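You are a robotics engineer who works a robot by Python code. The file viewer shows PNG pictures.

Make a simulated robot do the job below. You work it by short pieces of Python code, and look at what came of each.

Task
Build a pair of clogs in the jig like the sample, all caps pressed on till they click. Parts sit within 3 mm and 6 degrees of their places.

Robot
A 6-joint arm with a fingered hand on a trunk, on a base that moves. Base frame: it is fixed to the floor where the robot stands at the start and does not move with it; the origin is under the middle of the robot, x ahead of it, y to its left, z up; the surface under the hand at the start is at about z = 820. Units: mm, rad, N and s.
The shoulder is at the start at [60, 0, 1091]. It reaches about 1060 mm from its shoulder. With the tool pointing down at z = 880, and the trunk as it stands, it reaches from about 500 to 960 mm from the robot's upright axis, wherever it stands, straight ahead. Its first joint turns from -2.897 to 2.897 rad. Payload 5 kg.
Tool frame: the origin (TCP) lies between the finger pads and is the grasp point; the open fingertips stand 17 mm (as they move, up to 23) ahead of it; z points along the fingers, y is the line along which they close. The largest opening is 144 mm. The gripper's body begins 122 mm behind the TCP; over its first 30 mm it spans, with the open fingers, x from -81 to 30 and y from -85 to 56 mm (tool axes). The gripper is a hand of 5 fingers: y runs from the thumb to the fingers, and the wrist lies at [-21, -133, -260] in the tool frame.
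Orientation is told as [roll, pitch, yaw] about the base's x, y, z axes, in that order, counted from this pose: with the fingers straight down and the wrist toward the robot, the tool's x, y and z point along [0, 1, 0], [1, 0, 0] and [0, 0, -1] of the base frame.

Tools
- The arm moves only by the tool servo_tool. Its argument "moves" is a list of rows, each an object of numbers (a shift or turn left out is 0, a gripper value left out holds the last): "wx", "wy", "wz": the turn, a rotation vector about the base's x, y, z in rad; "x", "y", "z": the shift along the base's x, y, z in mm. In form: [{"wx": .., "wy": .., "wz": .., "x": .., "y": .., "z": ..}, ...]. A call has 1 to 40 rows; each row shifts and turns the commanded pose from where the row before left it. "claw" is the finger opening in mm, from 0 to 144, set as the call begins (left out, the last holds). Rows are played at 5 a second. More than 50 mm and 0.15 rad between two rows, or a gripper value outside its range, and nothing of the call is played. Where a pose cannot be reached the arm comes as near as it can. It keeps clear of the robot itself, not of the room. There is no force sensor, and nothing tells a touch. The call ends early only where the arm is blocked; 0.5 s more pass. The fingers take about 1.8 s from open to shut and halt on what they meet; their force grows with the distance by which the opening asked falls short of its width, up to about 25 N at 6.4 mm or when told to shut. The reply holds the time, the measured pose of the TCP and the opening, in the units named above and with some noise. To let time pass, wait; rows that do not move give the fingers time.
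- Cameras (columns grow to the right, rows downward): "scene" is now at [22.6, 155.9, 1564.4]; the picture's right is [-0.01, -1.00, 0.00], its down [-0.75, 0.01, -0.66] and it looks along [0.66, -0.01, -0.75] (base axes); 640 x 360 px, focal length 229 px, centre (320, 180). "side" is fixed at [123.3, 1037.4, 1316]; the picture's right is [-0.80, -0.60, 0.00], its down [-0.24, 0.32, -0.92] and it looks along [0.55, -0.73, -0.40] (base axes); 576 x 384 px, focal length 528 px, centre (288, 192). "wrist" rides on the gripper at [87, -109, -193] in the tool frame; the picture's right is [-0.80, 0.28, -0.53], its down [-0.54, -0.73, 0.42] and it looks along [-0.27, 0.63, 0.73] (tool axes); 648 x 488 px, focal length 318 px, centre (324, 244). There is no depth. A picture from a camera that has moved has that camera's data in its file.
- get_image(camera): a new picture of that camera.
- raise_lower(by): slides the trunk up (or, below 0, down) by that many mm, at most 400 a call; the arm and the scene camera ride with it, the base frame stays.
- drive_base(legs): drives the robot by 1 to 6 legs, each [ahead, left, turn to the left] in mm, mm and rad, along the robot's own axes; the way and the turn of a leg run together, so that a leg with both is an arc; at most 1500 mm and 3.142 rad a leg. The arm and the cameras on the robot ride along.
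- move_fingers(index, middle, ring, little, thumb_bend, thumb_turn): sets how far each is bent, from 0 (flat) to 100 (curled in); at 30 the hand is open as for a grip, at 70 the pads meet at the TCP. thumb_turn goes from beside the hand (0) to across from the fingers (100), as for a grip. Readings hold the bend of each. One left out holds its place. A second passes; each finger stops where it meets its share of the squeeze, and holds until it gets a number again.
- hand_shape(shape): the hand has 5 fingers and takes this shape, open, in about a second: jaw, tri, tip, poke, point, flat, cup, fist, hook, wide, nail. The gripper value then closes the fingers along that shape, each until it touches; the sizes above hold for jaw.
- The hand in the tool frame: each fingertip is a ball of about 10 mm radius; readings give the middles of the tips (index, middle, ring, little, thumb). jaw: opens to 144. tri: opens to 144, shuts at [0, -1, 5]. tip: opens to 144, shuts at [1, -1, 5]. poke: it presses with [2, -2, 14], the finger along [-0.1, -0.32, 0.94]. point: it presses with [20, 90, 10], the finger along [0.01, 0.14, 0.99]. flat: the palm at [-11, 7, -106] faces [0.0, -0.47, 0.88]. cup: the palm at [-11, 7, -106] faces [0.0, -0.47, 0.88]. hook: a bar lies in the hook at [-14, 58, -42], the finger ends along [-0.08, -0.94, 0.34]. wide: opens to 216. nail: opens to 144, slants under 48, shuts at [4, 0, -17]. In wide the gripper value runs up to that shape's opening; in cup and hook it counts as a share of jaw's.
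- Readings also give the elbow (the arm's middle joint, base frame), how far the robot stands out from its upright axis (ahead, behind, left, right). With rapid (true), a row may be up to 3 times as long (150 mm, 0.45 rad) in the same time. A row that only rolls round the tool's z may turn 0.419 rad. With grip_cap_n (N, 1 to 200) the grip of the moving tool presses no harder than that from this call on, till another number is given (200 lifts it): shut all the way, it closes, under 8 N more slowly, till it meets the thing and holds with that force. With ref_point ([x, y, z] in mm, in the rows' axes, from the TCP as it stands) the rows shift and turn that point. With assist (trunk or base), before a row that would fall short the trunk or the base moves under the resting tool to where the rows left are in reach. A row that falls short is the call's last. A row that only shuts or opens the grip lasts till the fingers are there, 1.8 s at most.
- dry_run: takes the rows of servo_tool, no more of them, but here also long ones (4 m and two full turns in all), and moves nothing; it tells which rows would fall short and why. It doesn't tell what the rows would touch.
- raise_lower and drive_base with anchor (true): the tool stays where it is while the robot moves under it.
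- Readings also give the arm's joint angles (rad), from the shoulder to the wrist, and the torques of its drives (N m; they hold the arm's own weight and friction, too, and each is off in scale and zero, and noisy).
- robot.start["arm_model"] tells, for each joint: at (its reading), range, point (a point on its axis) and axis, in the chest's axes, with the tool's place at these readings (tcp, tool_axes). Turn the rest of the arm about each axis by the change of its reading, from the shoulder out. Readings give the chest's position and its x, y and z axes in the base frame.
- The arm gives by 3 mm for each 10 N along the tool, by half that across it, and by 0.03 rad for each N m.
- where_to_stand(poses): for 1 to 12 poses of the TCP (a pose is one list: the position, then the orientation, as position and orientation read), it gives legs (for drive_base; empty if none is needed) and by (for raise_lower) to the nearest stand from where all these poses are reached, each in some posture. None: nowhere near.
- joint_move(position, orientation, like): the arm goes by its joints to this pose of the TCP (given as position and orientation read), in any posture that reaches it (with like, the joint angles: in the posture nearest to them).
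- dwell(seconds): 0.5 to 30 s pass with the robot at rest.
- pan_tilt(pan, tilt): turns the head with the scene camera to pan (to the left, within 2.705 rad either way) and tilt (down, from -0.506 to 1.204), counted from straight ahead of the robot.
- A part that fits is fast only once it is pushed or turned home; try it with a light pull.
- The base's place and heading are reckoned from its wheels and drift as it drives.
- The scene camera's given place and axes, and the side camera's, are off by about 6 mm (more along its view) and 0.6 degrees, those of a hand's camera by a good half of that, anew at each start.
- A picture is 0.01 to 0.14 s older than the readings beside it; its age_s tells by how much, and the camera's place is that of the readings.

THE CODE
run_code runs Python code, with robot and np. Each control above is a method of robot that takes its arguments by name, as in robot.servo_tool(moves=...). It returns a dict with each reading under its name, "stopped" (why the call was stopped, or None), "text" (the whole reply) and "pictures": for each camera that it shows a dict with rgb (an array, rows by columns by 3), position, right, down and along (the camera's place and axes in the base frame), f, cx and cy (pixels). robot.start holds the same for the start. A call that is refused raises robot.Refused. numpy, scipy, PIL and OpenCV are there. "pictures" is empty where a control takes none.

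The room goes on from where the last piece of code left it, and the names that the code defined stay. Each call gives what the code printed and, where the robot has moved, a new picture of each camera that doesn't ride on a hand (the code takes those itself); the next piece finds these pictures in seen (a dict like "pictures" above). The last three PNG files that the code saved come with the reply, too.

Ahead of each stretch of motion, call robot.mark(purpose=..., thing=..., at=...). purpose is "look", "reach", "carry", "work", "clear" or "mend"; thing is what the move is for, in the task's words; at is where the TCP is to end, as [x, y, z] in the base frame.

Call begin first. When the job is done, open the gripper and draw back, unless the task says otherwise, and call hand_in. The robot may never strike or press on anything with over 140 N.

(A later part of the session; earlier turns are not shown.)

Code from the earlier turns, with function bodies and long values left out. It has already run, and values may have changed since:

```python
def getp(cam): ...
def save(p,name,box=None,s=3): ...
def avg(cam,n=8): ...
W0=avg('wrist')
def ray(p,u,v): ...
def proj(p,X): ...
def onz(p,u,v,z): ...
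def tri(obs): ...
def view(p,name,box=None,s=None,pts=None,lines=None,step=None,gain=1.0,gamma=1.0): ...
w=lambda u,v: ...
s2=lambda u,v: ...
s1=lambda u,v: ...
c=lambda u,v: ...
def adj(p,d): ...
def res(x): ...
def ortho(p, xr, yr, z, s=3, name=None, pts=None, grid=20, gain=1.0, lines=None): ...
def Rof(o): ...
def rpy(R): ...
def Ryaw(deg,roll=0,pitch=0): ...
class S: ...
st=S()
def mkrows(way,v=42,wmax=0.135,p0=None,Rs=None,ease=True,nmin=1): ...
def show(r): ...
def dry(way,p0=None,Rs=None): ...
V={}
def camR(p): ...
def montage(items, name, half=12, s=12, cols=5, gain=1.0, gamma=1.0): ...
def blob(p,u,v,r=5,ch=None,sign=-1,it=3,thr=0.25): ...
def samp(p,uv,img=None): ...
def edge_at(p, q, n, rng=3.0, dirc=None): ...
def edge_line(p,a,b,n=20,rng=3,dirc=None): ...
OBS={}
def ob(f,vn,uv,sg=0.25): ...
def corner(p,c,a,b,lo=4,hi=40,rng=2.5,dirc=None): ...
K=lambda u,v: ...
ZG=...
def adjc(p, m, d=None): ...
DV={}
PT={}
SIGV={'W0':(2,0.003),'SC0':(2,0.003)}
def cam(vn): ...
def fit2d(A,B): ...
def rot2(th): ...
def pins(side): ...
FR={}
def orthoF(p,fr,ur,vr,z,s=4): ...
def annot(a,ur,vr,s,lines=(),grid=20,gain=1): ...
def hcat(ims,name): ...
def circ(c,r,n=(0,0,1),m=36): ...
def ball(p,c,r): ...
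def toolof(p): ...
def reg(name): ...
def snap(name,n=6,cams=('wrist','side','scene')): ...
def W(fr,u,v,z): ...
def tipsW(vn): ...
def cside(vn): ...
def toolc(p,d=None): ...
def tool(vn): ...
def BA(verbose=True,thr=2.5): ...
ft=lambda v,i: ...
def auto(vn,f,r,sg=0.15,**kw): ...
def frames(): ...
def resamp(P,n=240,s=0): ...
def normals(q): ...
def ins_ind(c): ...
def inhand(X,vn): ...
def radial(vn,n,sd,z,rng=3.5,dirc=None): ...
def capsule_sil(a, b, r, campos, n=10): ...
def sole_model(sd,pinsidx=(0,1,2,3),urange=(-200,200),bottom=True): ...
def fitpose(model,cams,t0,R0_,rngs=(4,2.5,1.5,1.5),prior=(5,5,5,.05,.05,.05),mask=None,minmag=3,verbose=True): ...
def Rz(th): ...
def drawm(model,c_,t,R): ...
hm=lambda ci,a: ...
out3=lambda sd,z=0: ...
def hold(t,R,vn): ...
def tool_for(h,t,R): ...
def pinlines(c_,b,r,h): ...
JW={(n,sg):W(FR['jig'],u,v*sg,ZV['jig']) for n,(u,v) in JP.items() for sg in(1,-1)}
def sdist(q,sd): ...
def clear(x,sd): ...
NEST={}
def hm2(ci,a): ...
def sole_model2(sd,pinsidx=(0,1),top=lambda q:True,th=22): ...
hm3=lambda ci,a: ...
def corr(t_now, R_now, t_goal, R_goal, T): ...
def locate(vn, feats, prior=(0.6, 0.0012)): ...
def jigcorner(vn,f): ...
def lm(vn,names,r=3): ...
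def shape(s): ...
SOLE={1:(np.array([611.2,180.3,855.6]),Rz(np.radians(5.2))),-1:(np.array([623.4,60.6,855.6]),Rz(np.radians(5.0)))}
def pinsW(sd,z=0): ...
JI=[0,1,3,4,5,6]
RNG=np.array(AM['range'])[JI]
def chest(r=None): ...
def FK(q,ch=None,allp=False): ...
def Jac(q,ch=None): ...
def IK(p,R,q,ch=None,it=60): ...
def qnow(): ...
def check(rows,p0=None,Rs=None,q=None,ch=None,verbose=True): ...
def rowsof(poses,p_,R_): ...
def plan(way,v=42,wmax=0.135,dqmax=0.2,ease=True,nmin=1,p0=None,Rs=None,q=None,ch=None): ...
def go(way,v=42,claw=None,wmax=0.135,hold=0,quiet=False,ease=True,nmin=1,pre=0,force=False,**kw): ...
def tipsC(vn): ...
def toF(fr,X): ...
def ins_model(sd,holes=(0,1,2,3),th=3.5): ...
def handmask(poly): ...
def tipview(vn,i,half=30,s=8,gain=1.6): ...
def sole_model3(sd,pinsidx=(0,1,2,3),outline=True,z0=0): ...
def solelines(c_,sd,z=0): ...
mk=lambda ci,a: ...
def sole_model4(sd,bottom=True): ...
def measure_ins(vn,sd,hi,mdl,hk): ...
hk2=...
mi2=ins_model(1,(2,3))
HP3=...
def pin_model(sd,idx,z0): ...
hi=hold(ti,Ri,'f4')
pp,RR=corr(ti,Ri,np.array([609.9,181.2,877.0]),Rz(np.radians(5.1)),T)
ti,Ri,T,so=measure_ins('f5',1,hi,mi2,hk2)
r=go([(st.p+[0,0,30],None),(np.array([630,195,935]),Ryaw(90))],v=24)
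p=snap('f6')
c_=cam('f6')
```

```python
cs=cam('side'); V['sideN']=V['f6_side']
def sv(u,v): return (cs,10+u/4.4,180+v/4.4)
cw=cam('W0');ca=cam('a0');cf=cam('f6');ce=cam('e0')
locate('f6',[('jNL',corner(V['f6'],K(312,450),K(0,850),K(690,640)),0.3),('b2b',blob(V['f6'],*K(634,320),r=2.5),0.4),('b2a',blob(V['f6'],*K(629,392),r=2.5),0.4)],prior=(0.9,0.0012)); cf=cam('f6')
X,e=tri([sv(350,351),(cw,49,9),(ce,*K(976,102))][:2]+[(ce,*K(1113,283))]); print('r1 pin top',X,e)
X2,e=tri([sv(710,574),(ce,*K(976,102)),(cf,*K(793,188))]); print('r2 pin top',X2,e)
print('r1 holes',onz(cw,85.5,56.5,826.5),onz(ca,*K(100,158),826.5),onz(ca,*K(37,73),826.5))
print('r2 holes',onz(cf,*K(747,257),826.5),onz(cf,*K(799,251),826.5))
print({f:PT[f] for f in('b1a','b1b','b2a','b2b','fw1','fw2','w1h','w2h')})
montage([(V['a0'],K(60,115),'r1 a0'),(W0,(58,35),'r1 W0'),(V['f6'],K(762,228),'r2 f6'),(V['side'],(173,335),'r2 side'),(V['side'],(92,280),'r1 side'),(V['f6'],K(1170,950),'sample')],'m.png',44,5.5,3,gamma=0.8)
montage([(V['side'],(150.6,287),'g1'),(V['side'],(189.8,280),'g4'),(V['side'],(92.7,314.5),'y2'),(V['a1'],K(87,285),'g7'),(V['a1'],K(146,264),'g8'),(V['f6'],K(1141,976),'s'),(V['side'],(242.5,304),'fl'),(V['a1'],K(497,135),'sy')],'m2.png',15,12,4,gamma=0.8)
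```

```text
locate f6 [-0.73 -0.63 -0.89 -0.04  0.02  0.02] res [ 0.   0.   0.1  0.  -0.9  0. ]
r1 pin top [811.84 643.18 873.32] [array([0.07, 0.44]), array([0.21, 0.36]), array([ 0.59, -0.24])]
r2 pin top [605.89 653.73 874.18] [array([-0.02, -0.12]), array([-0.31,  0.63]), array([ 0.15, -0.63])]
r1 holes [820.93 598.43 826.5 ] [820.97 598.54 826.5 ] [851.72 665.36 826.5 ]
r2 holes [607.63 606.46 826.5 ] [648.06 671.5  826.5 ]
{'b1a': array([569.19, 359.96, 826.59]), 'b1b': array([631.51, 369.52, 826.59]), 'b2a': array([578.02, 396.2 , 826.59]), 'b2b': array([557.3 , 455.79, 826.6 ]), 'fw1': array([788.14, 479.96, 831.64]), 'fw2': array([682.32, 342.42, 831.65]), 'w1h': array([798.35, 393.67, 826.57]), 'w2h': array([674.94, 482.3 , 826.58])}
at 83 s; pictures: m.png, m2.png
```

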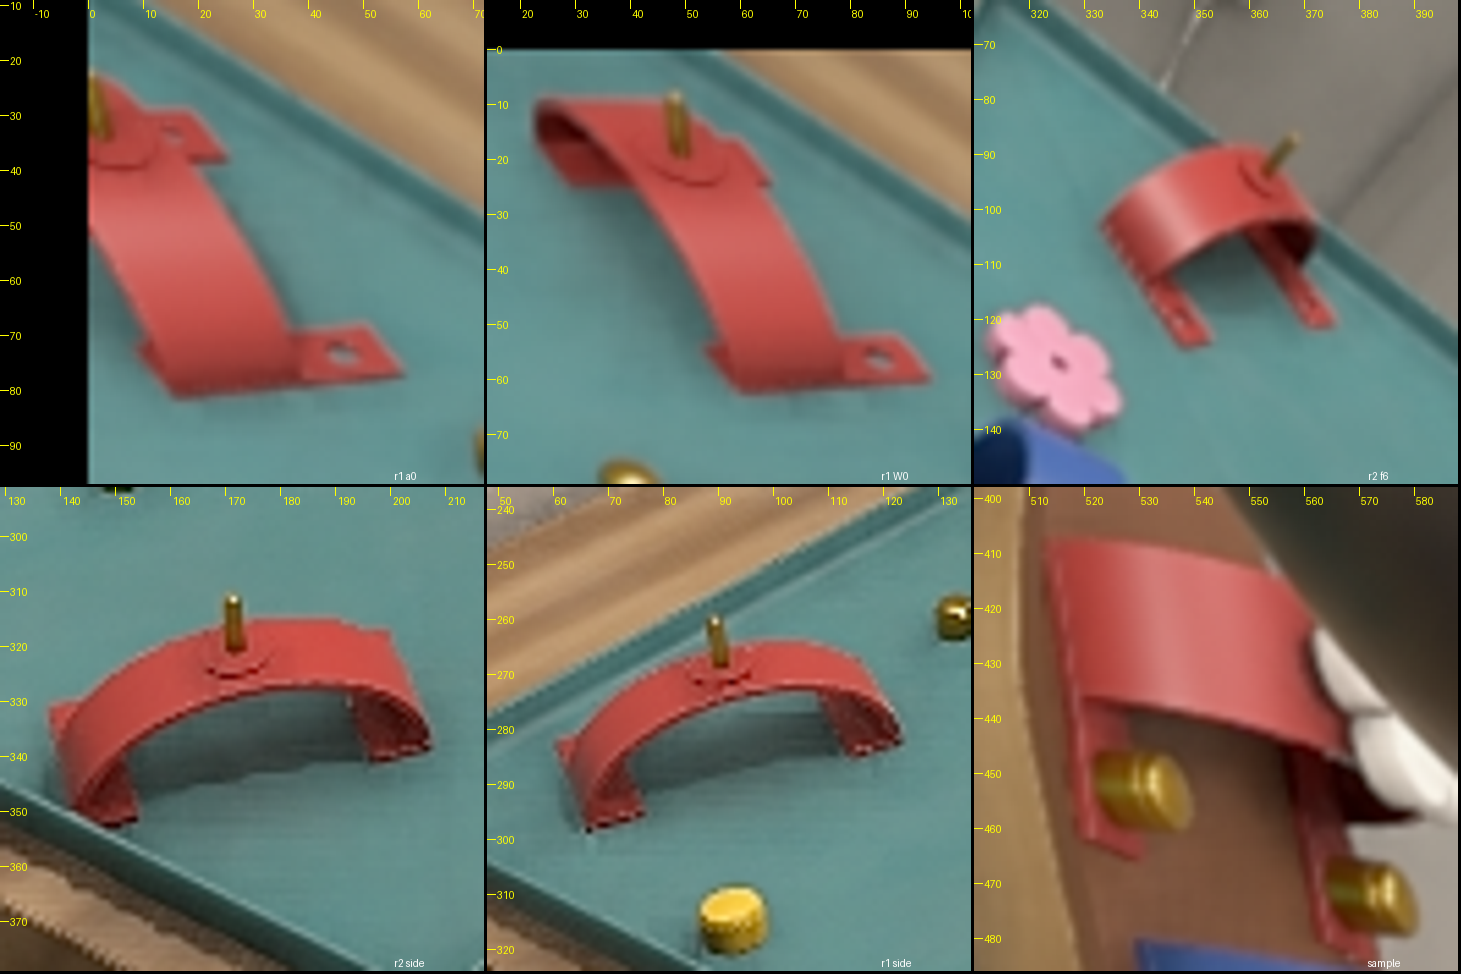

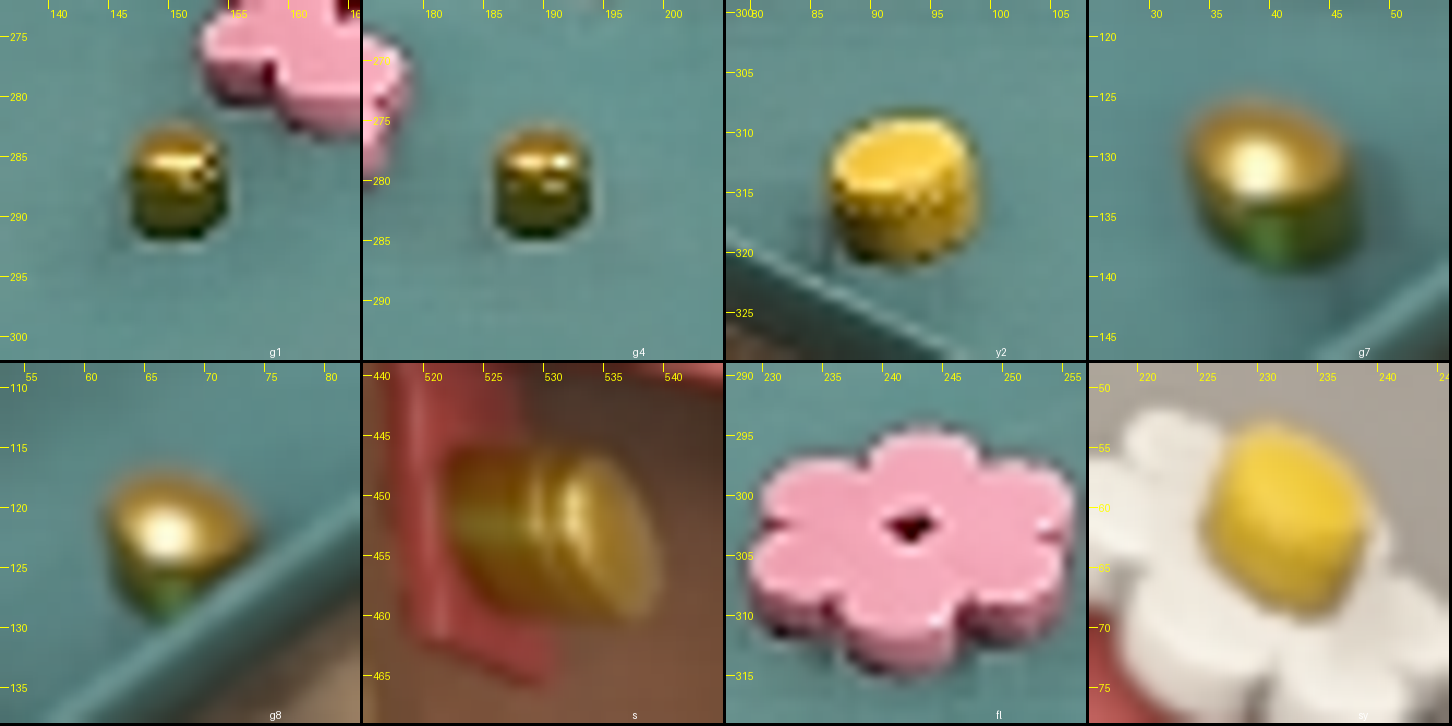

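```python
SP={'red':dict(hv=37.1,a=45.0,h=31.5,u0=13.0,u1=41.0,ut=9.0,vi=29.5,t=2.0,e=0.85),'blue':dict(hv=31.3,a=39.5,h=54,u0=13.0,u1=41.0,ut=9.0,vi=23.5,t=2.0,e=1.0)}
def arch(P,inner=False,n=31):
    # part of an ellipse through (+-a,t) and (0,h); e = share of the quarter turn used
    ph=np.linspace(-1,1,n)*P['e']*np.pi/2; pm=P['e']*np.pi/2
    A=P['a']/np.sin(pm); B=(P['h']-P['t'])/(1-np.cos(pm)); v=A*np.sin(ph); z=P['h']-B*(1-np.cos(ph))
    nv=np.stack([B*np.sin(ph),A*np.cos(ph)],1); nv/=np.linalg.norm(nv,axis=1)[:,None]
    if inner: v=v-nv[:,0]*P['t']; z=z-nv[:,1]*P['t']
    return v,z,nv
def strap_wire(kind):
    P=SP[kind];L=[]; v,z,_=arch(P)
    for u in(P['u0'],P['u1']): L.append(np.c_[np.full(len(v),u),v,z])
    for s_ in(1,-1):
        L.append(np.array([[-P['ut'],s_*P['vi'],P['t']],[-P['ut'],s_*P['a'],P['t']],[P['u1'],s_*P['a'],P['t']],[P['u1'],s_*P['vi'],P['t']],[-P['ut'],s_*P['vi'],P['t']]]))
        L.append(circ([0,s_*P['hv'],P['t']],2.7))
    if kind=='red':
        um=(P['u0']+P['u1'])/2; L.append(circ([um,0,P['h']+1.2],8)); L.append(np.array([[um,0,P['h']],[um,0,49.5]]))
    return L
def wl(c_,L,t,R): return [proj(c_,l@R.T+t) for l in L]
def frompair(a,b,z): 
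    # a = left hole, b = right hole
    a=np.array(a)[:2];b=np.array(b)[:2];d=a-b; return np.r_[(a+b)/2,z],Rz(np.arctan2(-d[0],d[1]))
ZT=824.5
ST={'r1':frompair((820.95,598.5),(851.7,665.4),ZT),'r2':frompair((608,607),(647.3,670.5),ZT),'b1':frompair(PT['b1b'],PT['b1a'],ZT),'b2':frompair(PT['b2b'],PT['b2a'],ZT)}
for n,(t,R) in ST.items(): print(n,t,np.degrees(np.arctan2(R[1,0],R[0,0])))
kind=lambda n:'red' if n[0]=='r' else 'blue'
def sview(vn,n,c_=None):
    c_=c_ or cam(vn); t,R=ST[n]; return (V[vn],proj(c_,t+R@[18,0,22]),vn+n,None,wl(c_,strap_wire(kind(n)),t,R))
montage([sview('W0','r1'),sview('side','r1'),sview('side','r2'),sview('W0','b2'),sview('side','b2'),sview('a0','b1')],'m.png',48,5,3,gamma=0.8)
```

```text
r1 [836.33 631.95 824.5 ] 155.3145368728286
r2 [627.65 638.75 824.5 ] 148.2467328602413
b1 [600.35 364.74 824.5 ] -81.27622708173274
b2 [567.66 426.   824.5 ] 19.169841011787575
at 83 s; pictures: m.png
```

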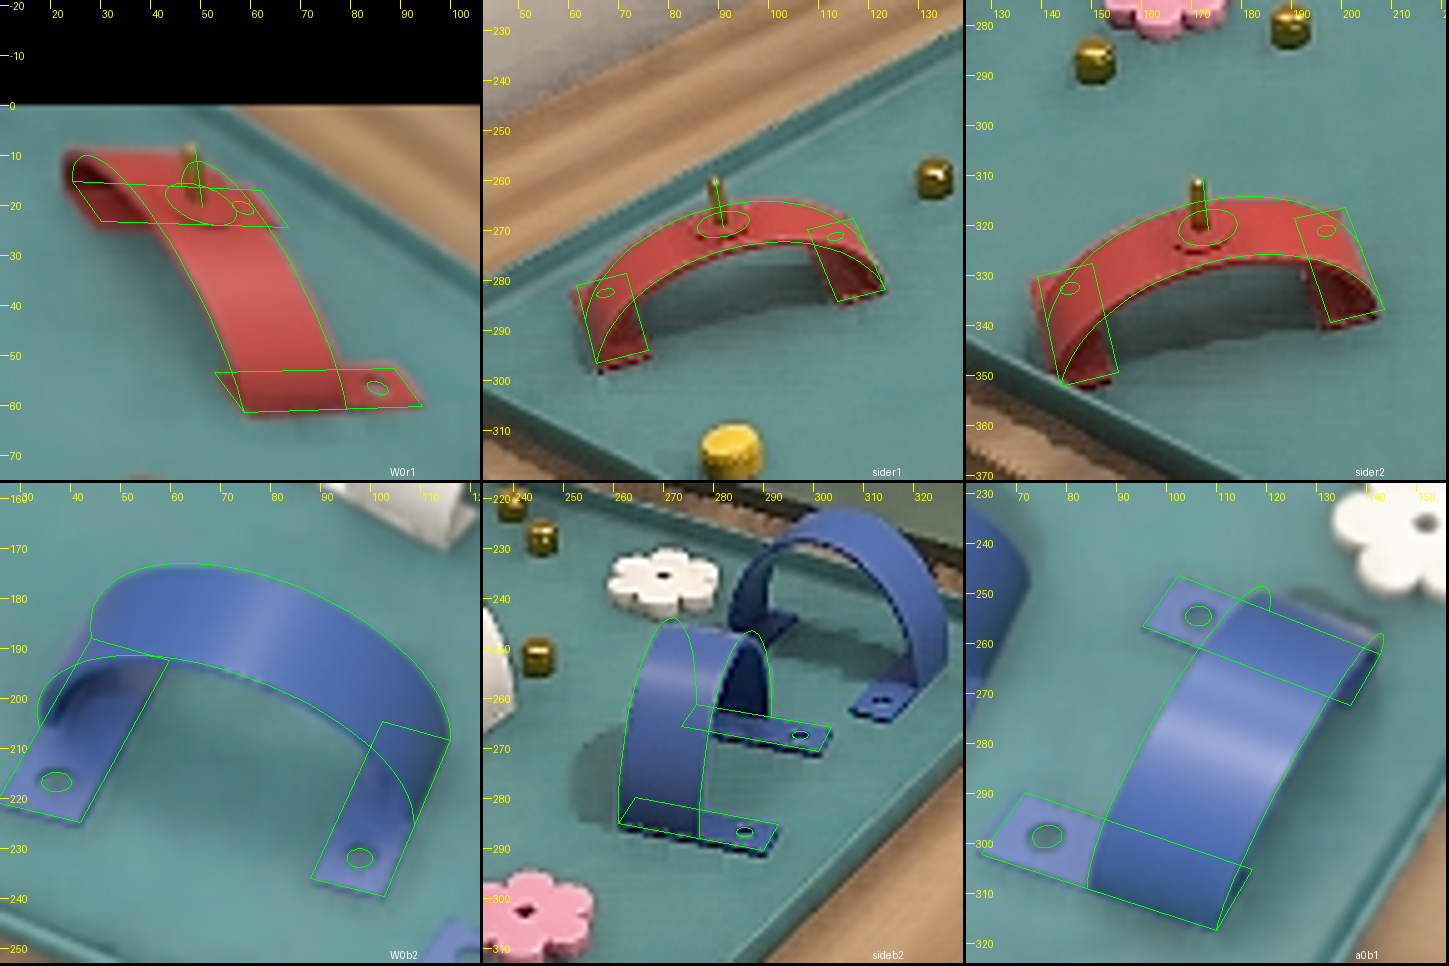

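```python
def CH(x,y,hd,dz): return np.array([x,y,1090.5+dz]),Rz(np.radians(hd))
def solve(p,R,ch):
    d=ch[1].T@(p+R@[-21,-133,-260]-ch[0]); az=np.arctan2(d[1],d[0]); rel=(rpy(ch[1].T@R)[2]-az+np.pi)%(2*np.pi)-np.pi
    best=None
    for q5,q6,q7 in ((0,0.6,-0.3),(-1,1.4,1.9),(0.5,1.3,-2.4),(-0.5,2.0,2.7),(-0.3,2.0,-2.8),(1,0.5,-1.7),(-1,0.5,1.0)):
        q,e=IK(p,R,[-az,0.5,1.7,q5,q6,q7],ch)
        if e<0.1 and q[4]>0 and abs(q[3])<2.2:
            m=min((q-RNG[:,0]).min(),(RNG[:,1]-q).min())
            if best is None or m>best[1]: best=(q,m)
    return best
def apex(n): t,R=ST[n]; return t+R@[27,0,SP[kind(n)]['h']+3]
def pl(sd,kd): t,R=SOLE[sd]; return t+R@[(63 if kd=='red' else 0)+27,7.5*sd*(kd=='red'),4+SP[kd]['h']+3]
tests={'r1':(apex('r1'),-24.7),'r2':(apex('r2'),-31.8),'r2b':(apex('r2'),148.2),'pRL':(pl(1,'red'),-175),'pRR':(pl(-1,'red'),-175),'pRL5':(pl(1,'red'),5),'pRR5':(pl(-1,'red'),5),'b1':(apex('b1'),-81.3),'b2':(apex('b2'),19.2),'pBL':(pl(1,'blue'),5),'pBR':(pl(-1,'blue'),5)}
for stand in ((65,330,0,0),(65,330,0,-150),(55,420,0,-150),(74,250,0,-150)):
    print(stand)
    for n,(p_,y_) in tests.items():
        b=solve(p_,Ryaw(y_),CH(*stand)); print('  ',n,None if b is None else (b[0],round(b[1],2)))
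```

```text
(65, 330, 0, 0)
   r1 (array([-0.56,  0.83,  1.29, -1.03,  0.93,  1.24]), np.float64(1.23))
   r2 (array([-0.81,  0.49,  1.87, -1.16,  1.  ,  1.73]), np.float64(0.69))
   r2b (array([-0.42,  0.85,  1.26, -0.01,  1.74, -2.88]), np.float64(0.12))
   pRL (array([ 0.14,  0.97,  0.95, -1.02,  2.35,  2.04]), np.float64(0.51))
   pRR (array([ 0.32,  1.22,  0.5 , -1.41,  2.7 ,  1.55]), np.float64(0.16))
   pRL5 (array([ 0.36,  0.33,  2.01,  0.83,  0.38, -1.36]), np.float64(0.56))
   pRR5 (array([ 0.58,  0.5 ,  1.75,  0.7 ,  0.6 , -1.5 ]), np.float64(0.81))
   b1 (array([-0.3 ,  0.33,  2.06, -1.1 ,  1.2 ,  1.9 ]), np.float64(0.5))
   b2 (array([-0.12,  0.08,  2.39,  1.29,  0.15, -1.54]), np.float64(0.17))
   pBL (array([ 0.44,  0.17,  2.16,  0.84,  0.44, -1.46]), np.float64(0.4))
   pBR (array([ 0.65,  0.34,  1.93,  0.73,  0.63, -1.61]), np.float64(0.64))
(65, 330, 0, -150)
   r1 (array([-0.56,  0.68,  1.16, -0.96,  1.19,  0.94]), np.float64(1.13))
   r2 (array([-0.81,  0.28,  1.77, -1.09,  1.27,  1.36]), np.float64(0.8))
   r2b (array([-0.42,  0.7 ,  1.14, -0.18,  2.08, -2.91]), np.float64(0.09))
   pRL None
   pRR None
   pRL5 (array([ 0.36,  0.13,  1.86,  0.29,  0.7 , -0.94]), np.float64(0.7))
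   pRR5 (array([ 0.58,  0.33,  1.61,  0.34,  0.88, -1.23]), np.float64(0.96))
   b1 (array([-0.3 ,  0.1 ,  1.93, -1.12,  1.54,  1.52]), np.float64(0.64))
   b2 (array([-0.12, -0.19,  2.24,  0.14,  0.55, -0.57]), np.float64(0.32))
   pBL (array([ 0.44, -0.03,  1.99,  0.3 ,  0.78, -1.05]), np.float64(0.57))
   pBR (array([ 0.65,  0.16,  1.76,  0.35,  0.93, -1.32]), np.float64(0.8))
(55, 420, 0, -150)
   r1 (array([-0.43,  0.57,  1.34, -0.91,  1.03,  0.91]), np.float64(1.23))
   r2 (array([-0.66,  0.14,  1.94, -1.07,  1.13,  1.33]), np.float64(0.62))
   r2b None
   pRL None
   pRR None
   pRL5 (array([ 0.51,  0.25,  1.7 ,  0.34,  0.82, -1.15]), np.float64(0.86))
   pRR5 (array([ 0.7 ,  0.5 ,  1.35,  0.3 ,  1.03, -1.34]), np.float64(1.21))
   b1 (array([-0.11,  0.08,  1.96, -1.11,  1.39,  1.43]), np.float64(0.61))
   b2 (array([ 0.13, -0.16,  2.21,  0.36,  0.65, -1.01]), np.float64(0.35))
   pBL (array([ 0.6 ,  0.11,  1.83,  0.35,  0.89, -1.26]), np.float64(0.74))
   pBR (array([ 0.77,  0.35,  1.52,  0.32,  1.06, -1.43]), np.float64(1.04))
(74, 250, 0, -150)
   r1 (array([-0.67,  0.82,  0.92, -1.01,  1.36,  0.91]), np.float64(0.89))
   r2 (array([-0.92,  0.42,  1.56, -1.1 ,  1.41,  1.35]), np.float64(1.01))
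   r2b (array([-0.53,  0.8 ,  0.96, -0.15,  2.09, -2.79]), np.float64(0.22))
   pRL None
   pRR None
   pRL5 (array([ 0.19,  0.05,  1.96,  0.18,  0.62, -0.68]), np.float64(0.6))
   pRR5 (array([ 0.46,  0.2 ,  1.78,  0.33,  0.77, -1.08]), np.float64(0.79))
   b1 (array([-0.47,  0.16,  1.86, -1.12,  1.67,  1.58]), np.float64(0.71))
   b2 (array([-0.34, -0.17,  2.22, -0.14,  0.52, -0.11]), np.float64(0.35))
   pBL (array([ 0.26, -0.13,  2.09,  0.19,  0.69, -0.77]), np.float64(0.47))
   pBR (array([ 0.52,  0.02,  1.93,  0.33,  0.83, -1.15]), np.float64(0.64))
at 83 s; pictures: none, as the robot has not moved
```

```python
print([onz(cf,*K(u,v),20) for u,v in((200,190),(335,205),(100,45))])
stand=(60,280,0,0)
for n,(p_,y_) in tests.items():
    b=solve(p_,Ryaw(y_),CH(*stand)); print('  ',n,None if b is None else (b[0],round(b[1],2)))
print(robot.where_to_stand(poses=[[*map(float,apex('r2')),0,0,np.radians(148.2)],[*map(float,apex('r1')),0,0,np.radians(-24.7)],[*map(float,pl(1,'red')),0,0,np.radians(-175)],[*map(float,pl(-1,'red')),0,0,0.09],[745,696,835,0,0,1.0],[860,499,835,0,0,1.0]])['text'])
```

```text
[array([-153.02, 1011.08,   20.  ]), array([  -6.01, 1174.46,   20.  ]), array([-444.2 , 1160.14,   20.  ])]
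   r1 (array([-0.62,  0.93,  1.11, -1.02,  1.04,  1.19]), np.float64(1.08))
   r2 (array([-0.87,  0.58,  1.72, -1.13,  1.08,  1.68]), np.float64(0.84))
   r2b (array([-0.49,  0.93,  1.12, -0.01,  1.78, -2.81]), np.float64(0.19))
   pRL (array([ 0.07,  0.97,  0.95, -0.98,  2.36,  2.1 ]), np.float64(0.5))
   pRR (array([ 0.25,  1.15,  0.64, -1.28,  2.59,  1.73]), np.float64(0.27))
   pRL5 (array([ 0.25,  0.31,  2.04,  0.8 ,  0.3 , -1.21]), np.float64(0.52))
   pRR5 (array([ 0.5 ,  0.45,  1.83,  0.74,  0.52, -1.44]), np.float64(0.74))
   b1 (array([-0.4 ,  0.37,  1.99, -1.08,  1.28,  1.91]), np.float64(0.58))
   b2 (array([-0.25,  0.12,  2.35,  1.  ,  0.07, -1.1 ]), np.float64(0.21))
   pBL (array([ 0.32,  0.14,  2.21,  0.82,  0.35, -1.31]), np.float64(0.36))
   pBR (array([ 0.56,  0.29,  2.01,  0.77,  0.55, -1.54]), np.float64(0.56))
legs: [[0.0, 375.0, 0.0]]
by: 0.0
at 83 s; pictures: scene, side
```

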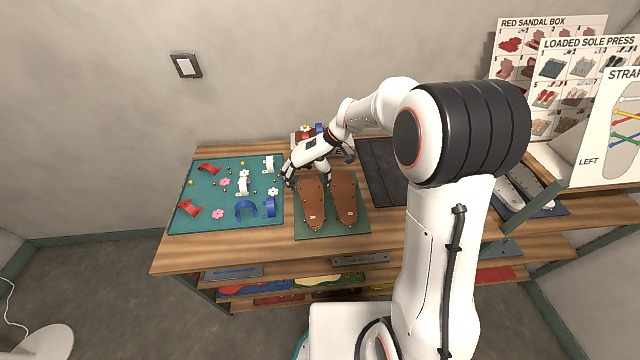

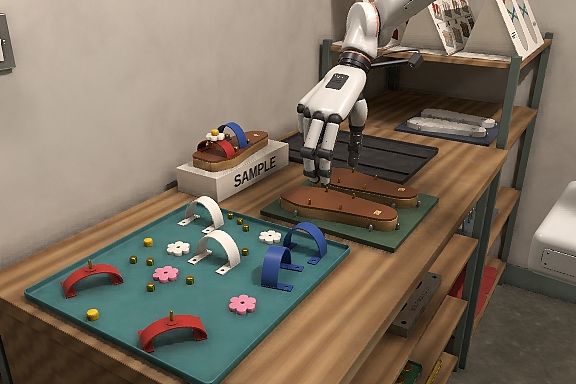

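```python
for n,ps in {'r2b':[*apex('r2'),0,0,np.radians(148.2)],'r1':[*apex('r1'),0,0,np.radians(-24.7)],'pRL':[*pl(1,'red'),0,0,np.radians(-175)],'pRR5':[*pl(-1,'red'),0,0,0.09],'y2':[745,696,835,0,0,1.0],'y1':[860,499,835,0,0,1.0],'g2':[822,556,835,0,0,1.2]}.items():
    print(n,robot.where_to_stand(poses=[[float(a) for a in ps]])['text'].replace('\n',' '))
for n,(p_,y_) in tests.items():
    b=solve(p_,Ryaw(y_),CH(60,330,0,0)); print('  ',n,None if b is None else (b[0],round(b[1],2)))
```

```text
r2b legs: [[0.0, 450.0, 0.0]] by: 0.0
r1 legs: [[0.0, 450.0, 0.0]] by: 0.0
pRL legs: [[0.0, 150.0, 0.0]] by: 0.0
pRR5 legs: [] by: 0.0
y2 legs: [[0.0, 300.0, 0.0]] by: 0.0
y1 legs: [[0.0, 300.0, 0.0]] by: 0.0
g2 legs: [[0.0, 375.0, 0.0]] by: 0.0
   r1 (array([-0.56,  0.85,  1.27, -1.02,  0.94,  1.23]), np.float64(1.21))
   r2 (array([-0.81,  0.5 ,  1.86, -1.16,  1.  ,  1.73]), np.float64(0.71))
   r2b (array([-0.42,  0.86,  1.24, -0.02,  1.76, -2.88]), np.float64(0.12))
   pRL (array([ 0.14,  0.99,  0.91, -1.04,  2.38,  2.02]), np.float64(0.48))
   pRR (array([ 0.31,  1.27,  0.4 , -1.55,  2.85,  1.4 ]), np.float64(0.01))
   pRL5 (array([ 0.35,  0.34,  1.99,  0.82,  0.38, -1.34]), np.float64(0.57))
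   pRR5 (array([ 0.58,  0.51,  1.74,  0.69,  0.6 , -1.49]), np.float64(0.83))
   b1 (array([-0.3 ,  0.34,  2.05, -1.1 ,  1.21,  1.89]), np.float64(0.52))
   b2 (array([-0.12,  0.09,  2.38,  1.27,  0.16, -1.52]), np.float64(0.19))
   pBL (array([ 0.43,  0.18,  2.15,  0.83,  0.44, -1.45]), np.float64(0.42))
   pBR (array([ 0.64,  0.35,  1.91,  0.73,  0.63, -1.59]), np.float64(0.65))
at 83 s; pictures: scene, side
```

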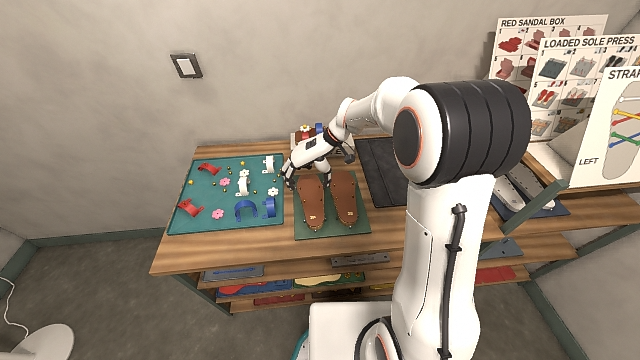

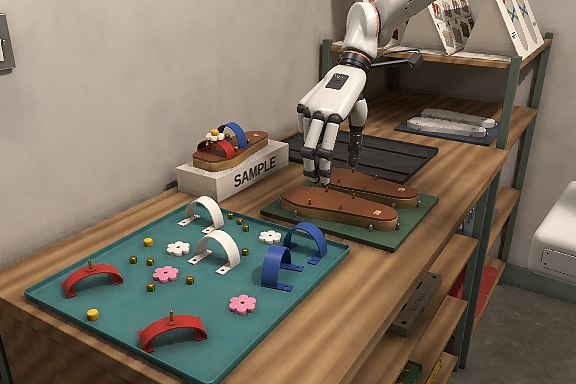

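```python
a=apex('r2'); robot.mark(purpose="reach",thing="red toe strap",at=[float(x) for x in a])
r=robot.drive_base(legs=[[-15,302,0]]); print(r['text'])
st.p=np.array(r['position']); st.R=Rof(r['orientation']); st.last=r
p=snap('g0'); c_=cam('g0')
view(p,'w.png',lines=sum([wl(c_,strap_wire(kind(n)),*ST[n]) for n in ST],[]),pts=proj(c_,[PT[f] for f in('fw1','fw2','fp1','w1h','w2h','jNL','jFL')]),gamma=0.8)
```

```text
time_s: 84.8
position: [615.1, 488.6, 936.0]
orientation: [0.0, 0.005, 1.563]
opening: 97.9
shape: tri
bend: [43.0, 43.0, 95.0, 96.0, 43.0, 99.0]
fingertips: [[11.8, 58.9, 5.7], [-11.5, 57.9, 4.6], [-34.6, -10.0, -79.1], [-50.9, -12.5, -86.2], [-0.4, -59.4, 3.9]]
joint angles: [-0.115, 0.37, 0.0, 1.827, 0.45, 1.19, -2.229]
joint torques: [-0.63, -24.59, 0.47, -14.63, 2.69, 1.16, 0.11]
elbow: [281.4, 315.7, 1406.8]
trunk travel left (down, up): [-500.0, 90.0]
robot x, y, heading: [57.1, 296.8, -0.0]
stands out: [646.0, 319.0, 319.0, 319.0]
chest position: [58.3, 298.4, 1090.4]
chest axes: [[1.0, -0.0026, -0.0011], [0.0026, 1.0, -0.0004], [0.0011, 0.0004, 1.0]]
head pan, tilt: [-0.012, 0.852]
at 85 s; pictures: scene, side, w.png
```

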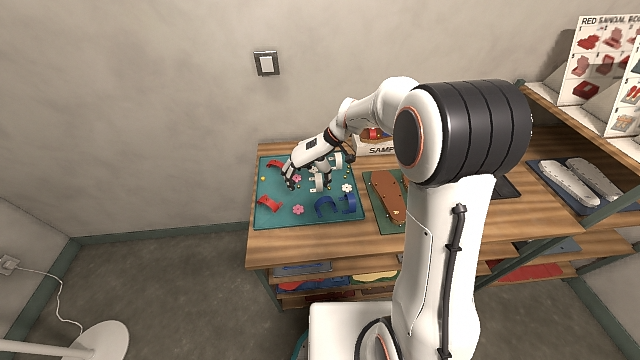

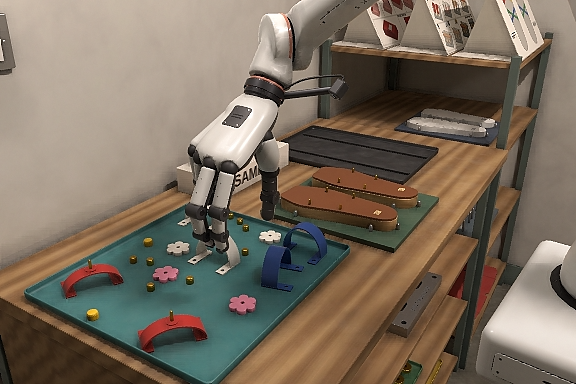

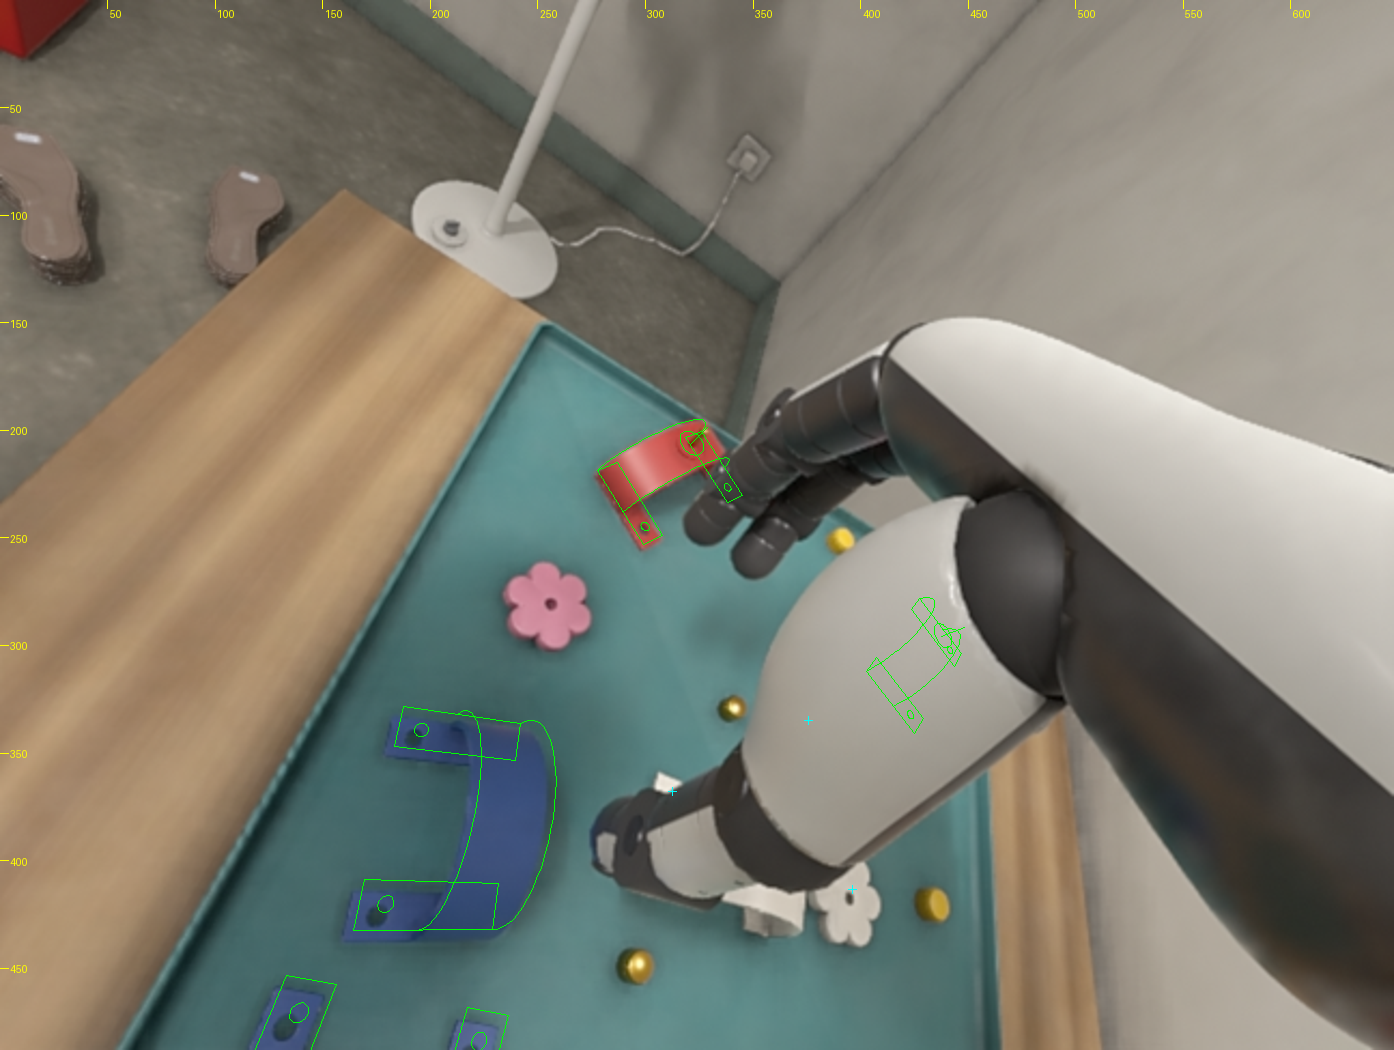

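```python
G0=V['g0']
ob('b2a','g0',blob(G0,*K(377,916),r=7,ch=[0,-1,1.0]),0.4); ob('b2b','g0',blob(G0,*K(413,738),r=6,ch=[0,-1,1.0]),0.4); ob('b1a','g0',blob(G0,*K(285,1028),r=8,ch=[0,-1,1.0]),0.5)
ob('fw1','g0',blob(G0,*K(849,899),r=4.5),0.3)
for vn,uv,r_ in (('g0',K(551,604),4.5),('side',(242.3,302.5),2.8),('f6',K(700,275),2.6),('e0',K(882,174),2.2)): ob('fp2',vn,blob(V[vn],*uv,r=r_),0.3)
ZG['fl'].append('fp2')
ob('jNL','f6',corner(V['f6'],K(312,450),K(0,850),K(690,640)),0.3); ob('b2b','f6',blob(V['f6'],*K(634,320),r=2.5),0.4)
SIGV['f6']=SIGV['e0']=(0.9,0.0012); SIGV['g0']=(15,0.01)
BA(False); print(DV['g0']*[1,1,1,57.3,57.3,57.3])
for f in('b2a','b2b','b1a','fw1','fp2'): print(f,proj(cam('g0'),PT[f])-OBS[f]['g0'][0])
```

```text
cost 69.5 n 316
wrist [-1.39  4.38 -2.76  0.05 -0.25 -0.07] +- [0.52 0.47 0.74 0.06 0.06 0.07]
side [ 3.45 -0.1  -1.69 -0.34  0.11 -0.28] +- [2.22 1.97 2.42 0.08 0.1  0.09]
scene [-1.78 -0.5   1.44  0.06 -0.3   0.07] +- [4.46 4.16 4.35 0.24 0.26 0.35]
{'jig': (833.2, 0.9), 'ins': (834.5, 0.9), 'fl': (831.6, 1.1), 'tab': (826.8, 1.1), 'sole': (852.5, 1.0), 'pt': (867.5, 1.1)}
  out i2_tr a2 [ 0.1  -0.34]
  out jFR a1 [-0.81 -0.67]
  out jNL a0 [-1.42  0.06]
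tips [[0.8, 0.2], [0.4, 0.4], [0.6, 0.3], [0.8, -0.2], [-0.4, 0.5], [-0.6, 0.1], [-0.6, 0.1]]
[1.95 4.38 0.25 0.02 0.09 0.09]
b2a [-0.1   0.09]
b2b [-0.06 -0.2 ]
b1a [0.11 0.03]
fw1 [-0.01 -0.04]
fp2 [0.07 0.09]
at 85 s; pictures: none, as the robot has not moved
```

```python
def bake(dxy,dth,about,keep):
    # move the whole map (old pictures, side camera, poses) by dxy and a turn dth about a point
    Rb=Rz(dth); about=np.array(about,float); sh=np.r_[dxy,0]
    tf=lambda X:Rb@(np.asarray(X)-about)+about+sh
    done=set()
    for n,p in V.items():
        if n in keep or id(p) in done or (p['cam']=='side' and n!='side'): continue
        done.add(id(p)); p['position']=tf(p['position'])
        for k_ in('right','down','along'): p[k_]=Rb@p[k_]
    for f in PT: PT[f]=tf(PT[f])
    for D in(SOLE,ST):
        for n,(t,R) in D.items(): D[n]=(tf(t),Rb@R)
    for n in JW: JW[n]=tf(JW[n])
    for n in NEST: NEST[n]=np.r_[tf(np.r_[NEST[n][:2],0])[:2],NEST[n][2]+dth]
    FR['jig']=(tf(np.r_[FR['jig'][0],0])[:2],FR['jig'][1]+dth)
V.pop('sideN',None)
d=DV['g0']; bake(-d[:2],-d[5],V['g0']['position'],{'g0','g0_scene'})
DV['g0']=np.r_[0,0,d[2],d[3],d[4],0]; SIGV['g0']=(0.9,0.0012)
def side(vn): q=cam('side'); q['rgb']=V[vn+'_side']['rgb']; return q
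cs=cam('side')
def strap_model(kd,boss=True):
    P=SP[kd]
    def f(cp):
        out=[]; v,z,nv=arch(P,n=25); vi,zi,_=arch(P,True,25)
        for u,sg in((P['u0'],-1),(P['u1'],1)):
            facing=sg*(cp[0]-u)>0
            for j in range(1,24):
                n3=np.array([0,*nv[j]]); X=np.array([u,v[j],z[j]]); t3=np.array([0,nv[j,1],-nv[j,0]]); top=n3@(cp-X)/np.linalg.norm(cp-X)
                if top>0.2:
                    if facing: X=np.array([u,vi[j],zi[j]])
                    out.append((X,np.array([sg,0,0.]),t3,'obj',1.0))
        for s_ in(1,-1):
            for an in np.radians(np.arange(0,360,30)):
                d=np.array([np.cos(an),np.sin(an),0]); X=np.array([0,s_*P['hv'],P['t']])+3.0*d
                if d@(cp-X)<0: X=X-[0,0,P['t']]
                out.append((X,-d,np.array([-d[1],d[0],0]),'obj',1.0))
            E=[(np.array([-P['ut'],s_*vv,0]),np.array([-1.,0,0])) for vv in np.linspace(P['vi']+2,P['a']-2,4)]
            E+=[(np.array([uu,s_*P['a'],0]),np.array([0,s_*1.,0])) for uu in np.linspace(-P['ut']+2,P['u0']-3,4)]
            E+=[(np.array([uu,s_*P['vi'],0]),np.array([0,-s_*1.,0])) for uu in np.linspace(-P['ut']+2,P['u0']-3,4)]
            if s_*cp[1]>P['a']+20: E+=[(np.array([uu,s_*P['a'],0]),np.array([0,s_*1.,0])) for uu in np.linspace(P['u0'],P['u1']-2,5)]
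            for X,n3 in E:
                if n3@(cp-X)<0: X=X+[0,0,P['t']]
                out.append((X,n3,np.array([-n3[1],n3[0],0]),'obj',1.0))
        col=(-1,0.8,0.8) if kd=='red' else (0.5,0.7,-1)
        out=[(X,n3,t3,col,w_) for X,n3,t3,_,w_ in out if not occl(P,X,cp)]
        if kd=='red' and boss:
            um=(P['u0']+P['u1'])/2
            out+=[(X,n3,t3,None,0.7) for X,n3,t3 in capsule_sil([um,0,P['h']+1.2],[um,0,47.5],2.0,cp)]
        return out
    return f
def occl(P,X,cp):
    d=(cp-X)/np.linalg.norm(cp-X); Y=X+np.arange(1.5,70,0.7)[:,None]*d; v,z,_=arch(P)
    inside=Y[:,2]<np.interp(Y[:,1],v,z,left=-9,right=-9)-0.3; cr=np.nonzero(inside[1:]!=inside[:-1])[0]
    return any(P['u0']-1<Y[j,0]<P['u1']+1 for j in cr)
for n in('b2','r2'): ST[n]=fitpose(strap_model(kind(n)),[cam('g0'),side('f6')],*ST[n],mask=handmask(HP3),prior=(3,3,1,1e-4,1e-4,.05),rngs=(3,2,1.5))
a=apex('r2'); yw=np.degrees(np.arctan2(ST['r2'][1][1,0],ST['r2'][1][0,0])); print(a,yw)
way=[(a+[2,-14,52],Ryaw(yw-5)),(a+[0,0,36],Ryaw(yw))]
print(plan(way,v=[36,14])[3])
r=go(way,v=[36,14],claw=46); print(r['fingertips'],r['joint angles'])
p=snap('g1'); c_=cam('g1')
view(p,'w.png',(140,150,470,470),lines=wl(c_,strap_wire('red'),*ST['r2'])+[ball(c_,f,9) for f in tipsC('g1')[[0,1,4]]],gamma=0.8)
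```

```text
fit [565.72 421.68 824.48] rpy [ 0.    0.   19.05] n 127 med px 0.2 sd [0.08 0.06 0.13 0.   0.   0.26]
fit [626.99 636.42 824.83] rpy [ -0.     0.   148.42] n 130 med px 0.23 sd [0.11 0.14 0.14 0.   0.   0.24]
[603.99 650.56 859.33] 148.4198631691871
{'n': 10, 'err': np.float64(0.0), 'q6': np.float64(1.19), 'marg': np.float64(0.15), 'q': array([-0.46,  0.86,  1.15, -0.05,  1.85, -2.85])}
t 87.3 pos [604.8, 650.6, 895.1] rpy [ -0.23  -0.11 148.68] err [ 0.8  0.  -0.2] open 46.6 stopped None
[[11.1, 33.3, 5.6], [-12.2, 32.8, 5.9], [-34.6, -10.0, -79.1], [-52.3, -11.4, -87.2], [-0.6, -34.5, 4.6]] [-0.459, 0.848, 0.0, 1.161, -0.044, 1.843, -2.859]
at 87 s; pictures: scene, side, w.png
```

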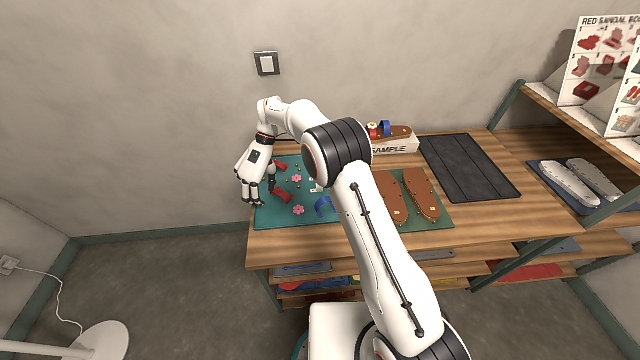

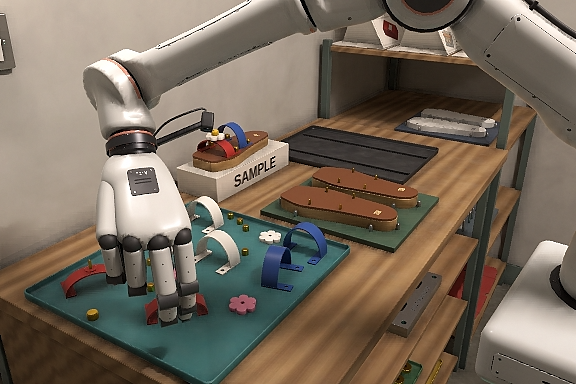

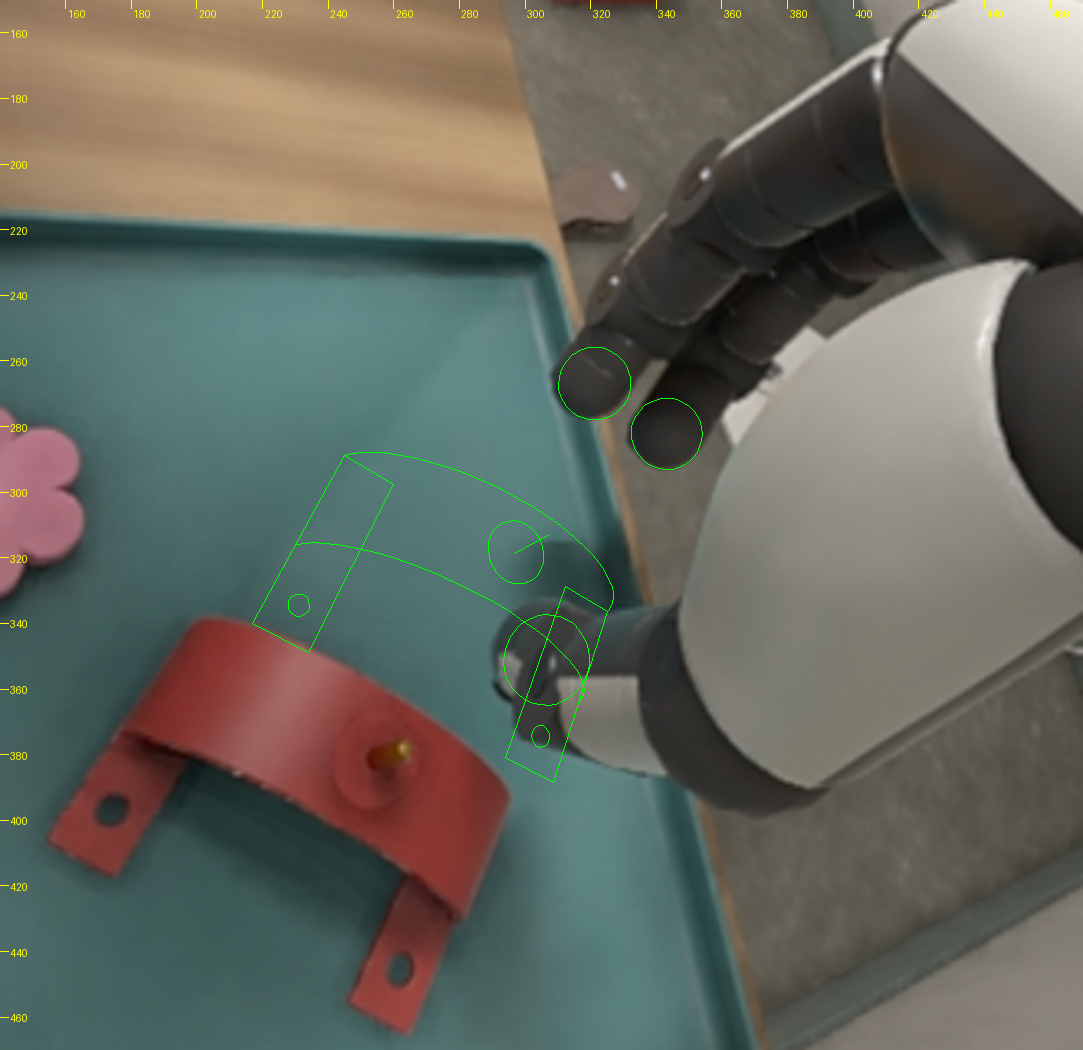

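```python
print(p['position'],p['allpos'].std(0),p['age_s'],tool('g1')[0],np.degrees(rpy(tool('g1')[1]))); print(r['text'])
print(ST['r2'],c_['position'])
hcat([view(V['g1_side'],None,(120,250,240,360),6,lines=wl(cs,strap_wire('red'),*ST['r2'])+[ball(cs,f,9) for f in tipsC('g1')[[0,1,4]]],gamma=0.8),view(p,None,None,1.35,pts=proj(c_,[PT[f] for f in('fp2','b2a','b2b')]))],'w.png')
```

```text
[ 652.5  519.2 1088.3] [0. 0. 0.] 0.03 [604.71 652.65 895.17] [ -0.28  -0.28 148.52]
time_s: 87.3
position: [604.8, 650.6, 895.1]
orientation: [-0.004, -0.002, 2.595]
opening: 46.6
shape: tri
bend: [57.0, 57.0, 95.0, 96.0, 56.0, 100.0]
fingertips: [[11.1, 33.3, 5.6], [-12.2, 32.8, 5.9], [-34.6, -10.0, -79.1], [-52.3, -11.4, -87.2], [-0.6, -34.5, 4.6]]
joint angles: [-0.459, 0.848, 0.0, 1.161, -0.044, 1.843, -2.859]
joint torques: [-0.8, -32.52, 0.16, -14.49, 2.21, 1.98, 0.09]
elbow: [378.6, 426.9, 1296.3]
joints allow a turn about the tool's z of: [1.745, -0.175]
trunk travel left (down, up): [-500.0, 90.0]
robot x, y, heading: [57.2, 296.9, -0.0]
stands out: [732.0, 319.0, 447.0, 319.0]
chest position: [59.9, 300.1, 1090.8]
chest axes: [[1.0, -0.0026, -0.0014], [0.0026, 1.0, -0.0014], [0.0014, 0.0014, 1.0]]
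head pan, tilt: [-0.012, 0.852]
(array([626.99, 636.42, 824.83]), array([[-0.85, -0.52, -0.  ],
       [ 0.52, -0.85, -0.  ],
       [-0.  , -0.  ,  1.  ]])) [ 657.3  516.9 1087.7]
at 87 s; pictures: w.png
```

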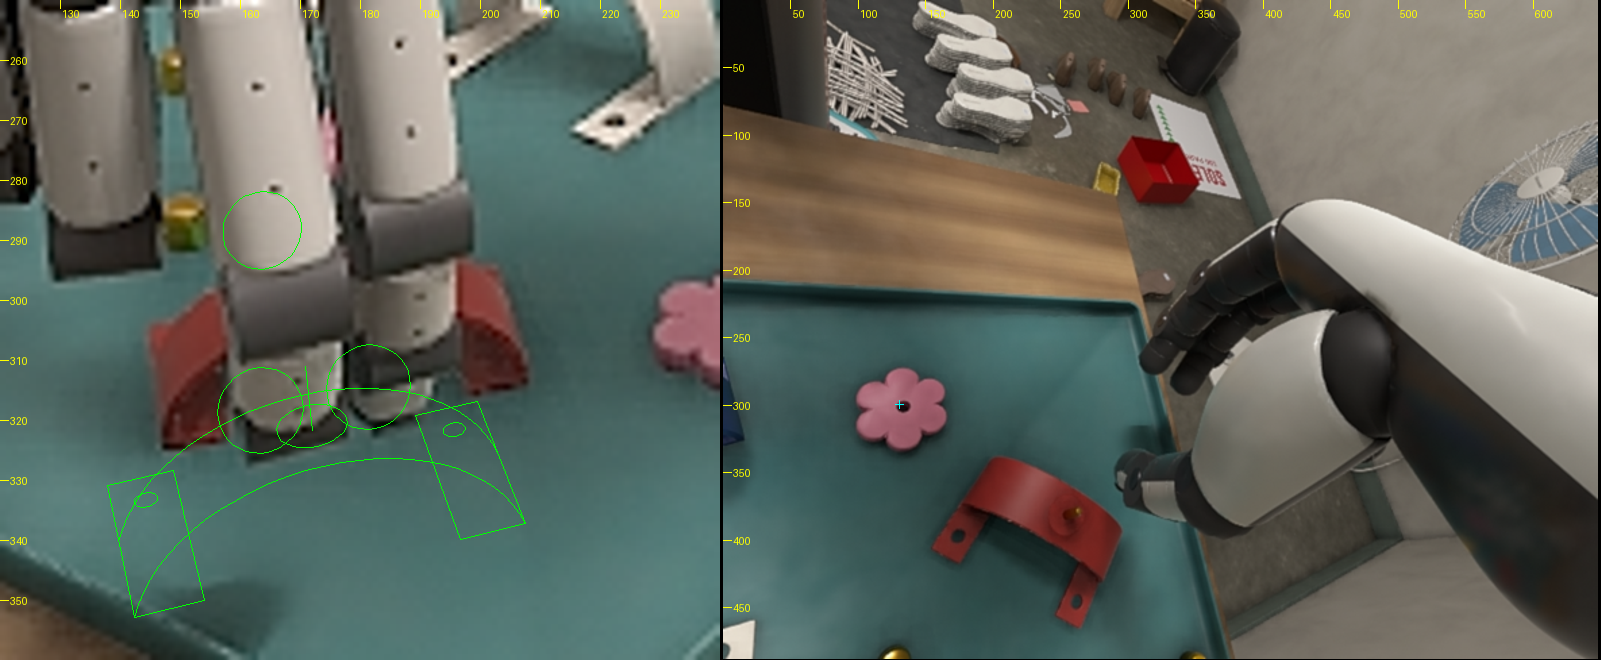

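```python
ha=onz(c_,174.3,396.7,826.5); hb_=onz(c_,262,445.3,826.5); t0,R0s=frompair(ha,hb_,ZT); print(t0,np.degrees(np.arctan2(R0s[1,0],R0s[0,0])),np.linalg.norm(ha-hb_))
tr_,Rr_=fitpose(strap_model('red'),[c_],t0,R0s,prior=(3,3,5,.05,.05,.05),rngs=(3,2,1.5))
print(tr_-ST['r2'][0])
print([ (k_,v_) for k_,v_ in st.log[-1][2].items() if k_ in('time_s','position')],V['g0']['read']['position'])
hcat([view(V['g0_side'],None,(20,190,360,384),2.3),view(V['g1_side'],None,(20,190,360,384),2.3,lines=wl(cs,strap_wire('red'),tr_,Rr_))],'sd.png')
view(p,'w.png',(140,320,320,480),6,lines=wl(c_,strap_wire('red'),tr_,Rr_),gamma=0.8)
rows,_,_,info=plan(way,v=[36,14],p0=np.array(V['g0']['read']['position']),Rs=Rof(V['g0']['read']['orientation']),q=np.array(V['g0']['read']['joint angles'])[JI])
print(np.cumsum([[w_['x'],w_['y'],w_['z'],np.degrees(w_['wz'])] for w_ in rows],0)+[*V['g0']['read']['position'],89.6])
```

```text
[668.73 593.32 824.5 ] 144.66336538747157 74.45157580448783
fit [668.76 592.84 826.13] rpy [ -0.05  -0.67 144.49] n 83 med px 0.24 sd [0.09 0.13 0.37 0.34 0.29 0.15]
[ 41.76 -43.58   1.3 ]
[('time_s', 87.3), ('position', [604.8, 650.6, 895.1])] [615.1, 488.6, 936.0]
[[614.48 498.62 934.33  93.25]
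 [613.25 518.66 930.99 100.54]
 [612.02 538.7  927.65 107.84]
 [610.78 558.74 924.31 115.14]
 [609.55 578.79 920.96 122.43]
 [608.31 598.83 917.62 129.73]
 [607.08 618.87 914.28 137.02]
 [605.85 637.58 910.17 143.83]
 [604.61 646.24 900.28 146.92]
 [603.99 650.56 895.33 148.47]]
at 87 s; pictures: sd.png, w.png
```

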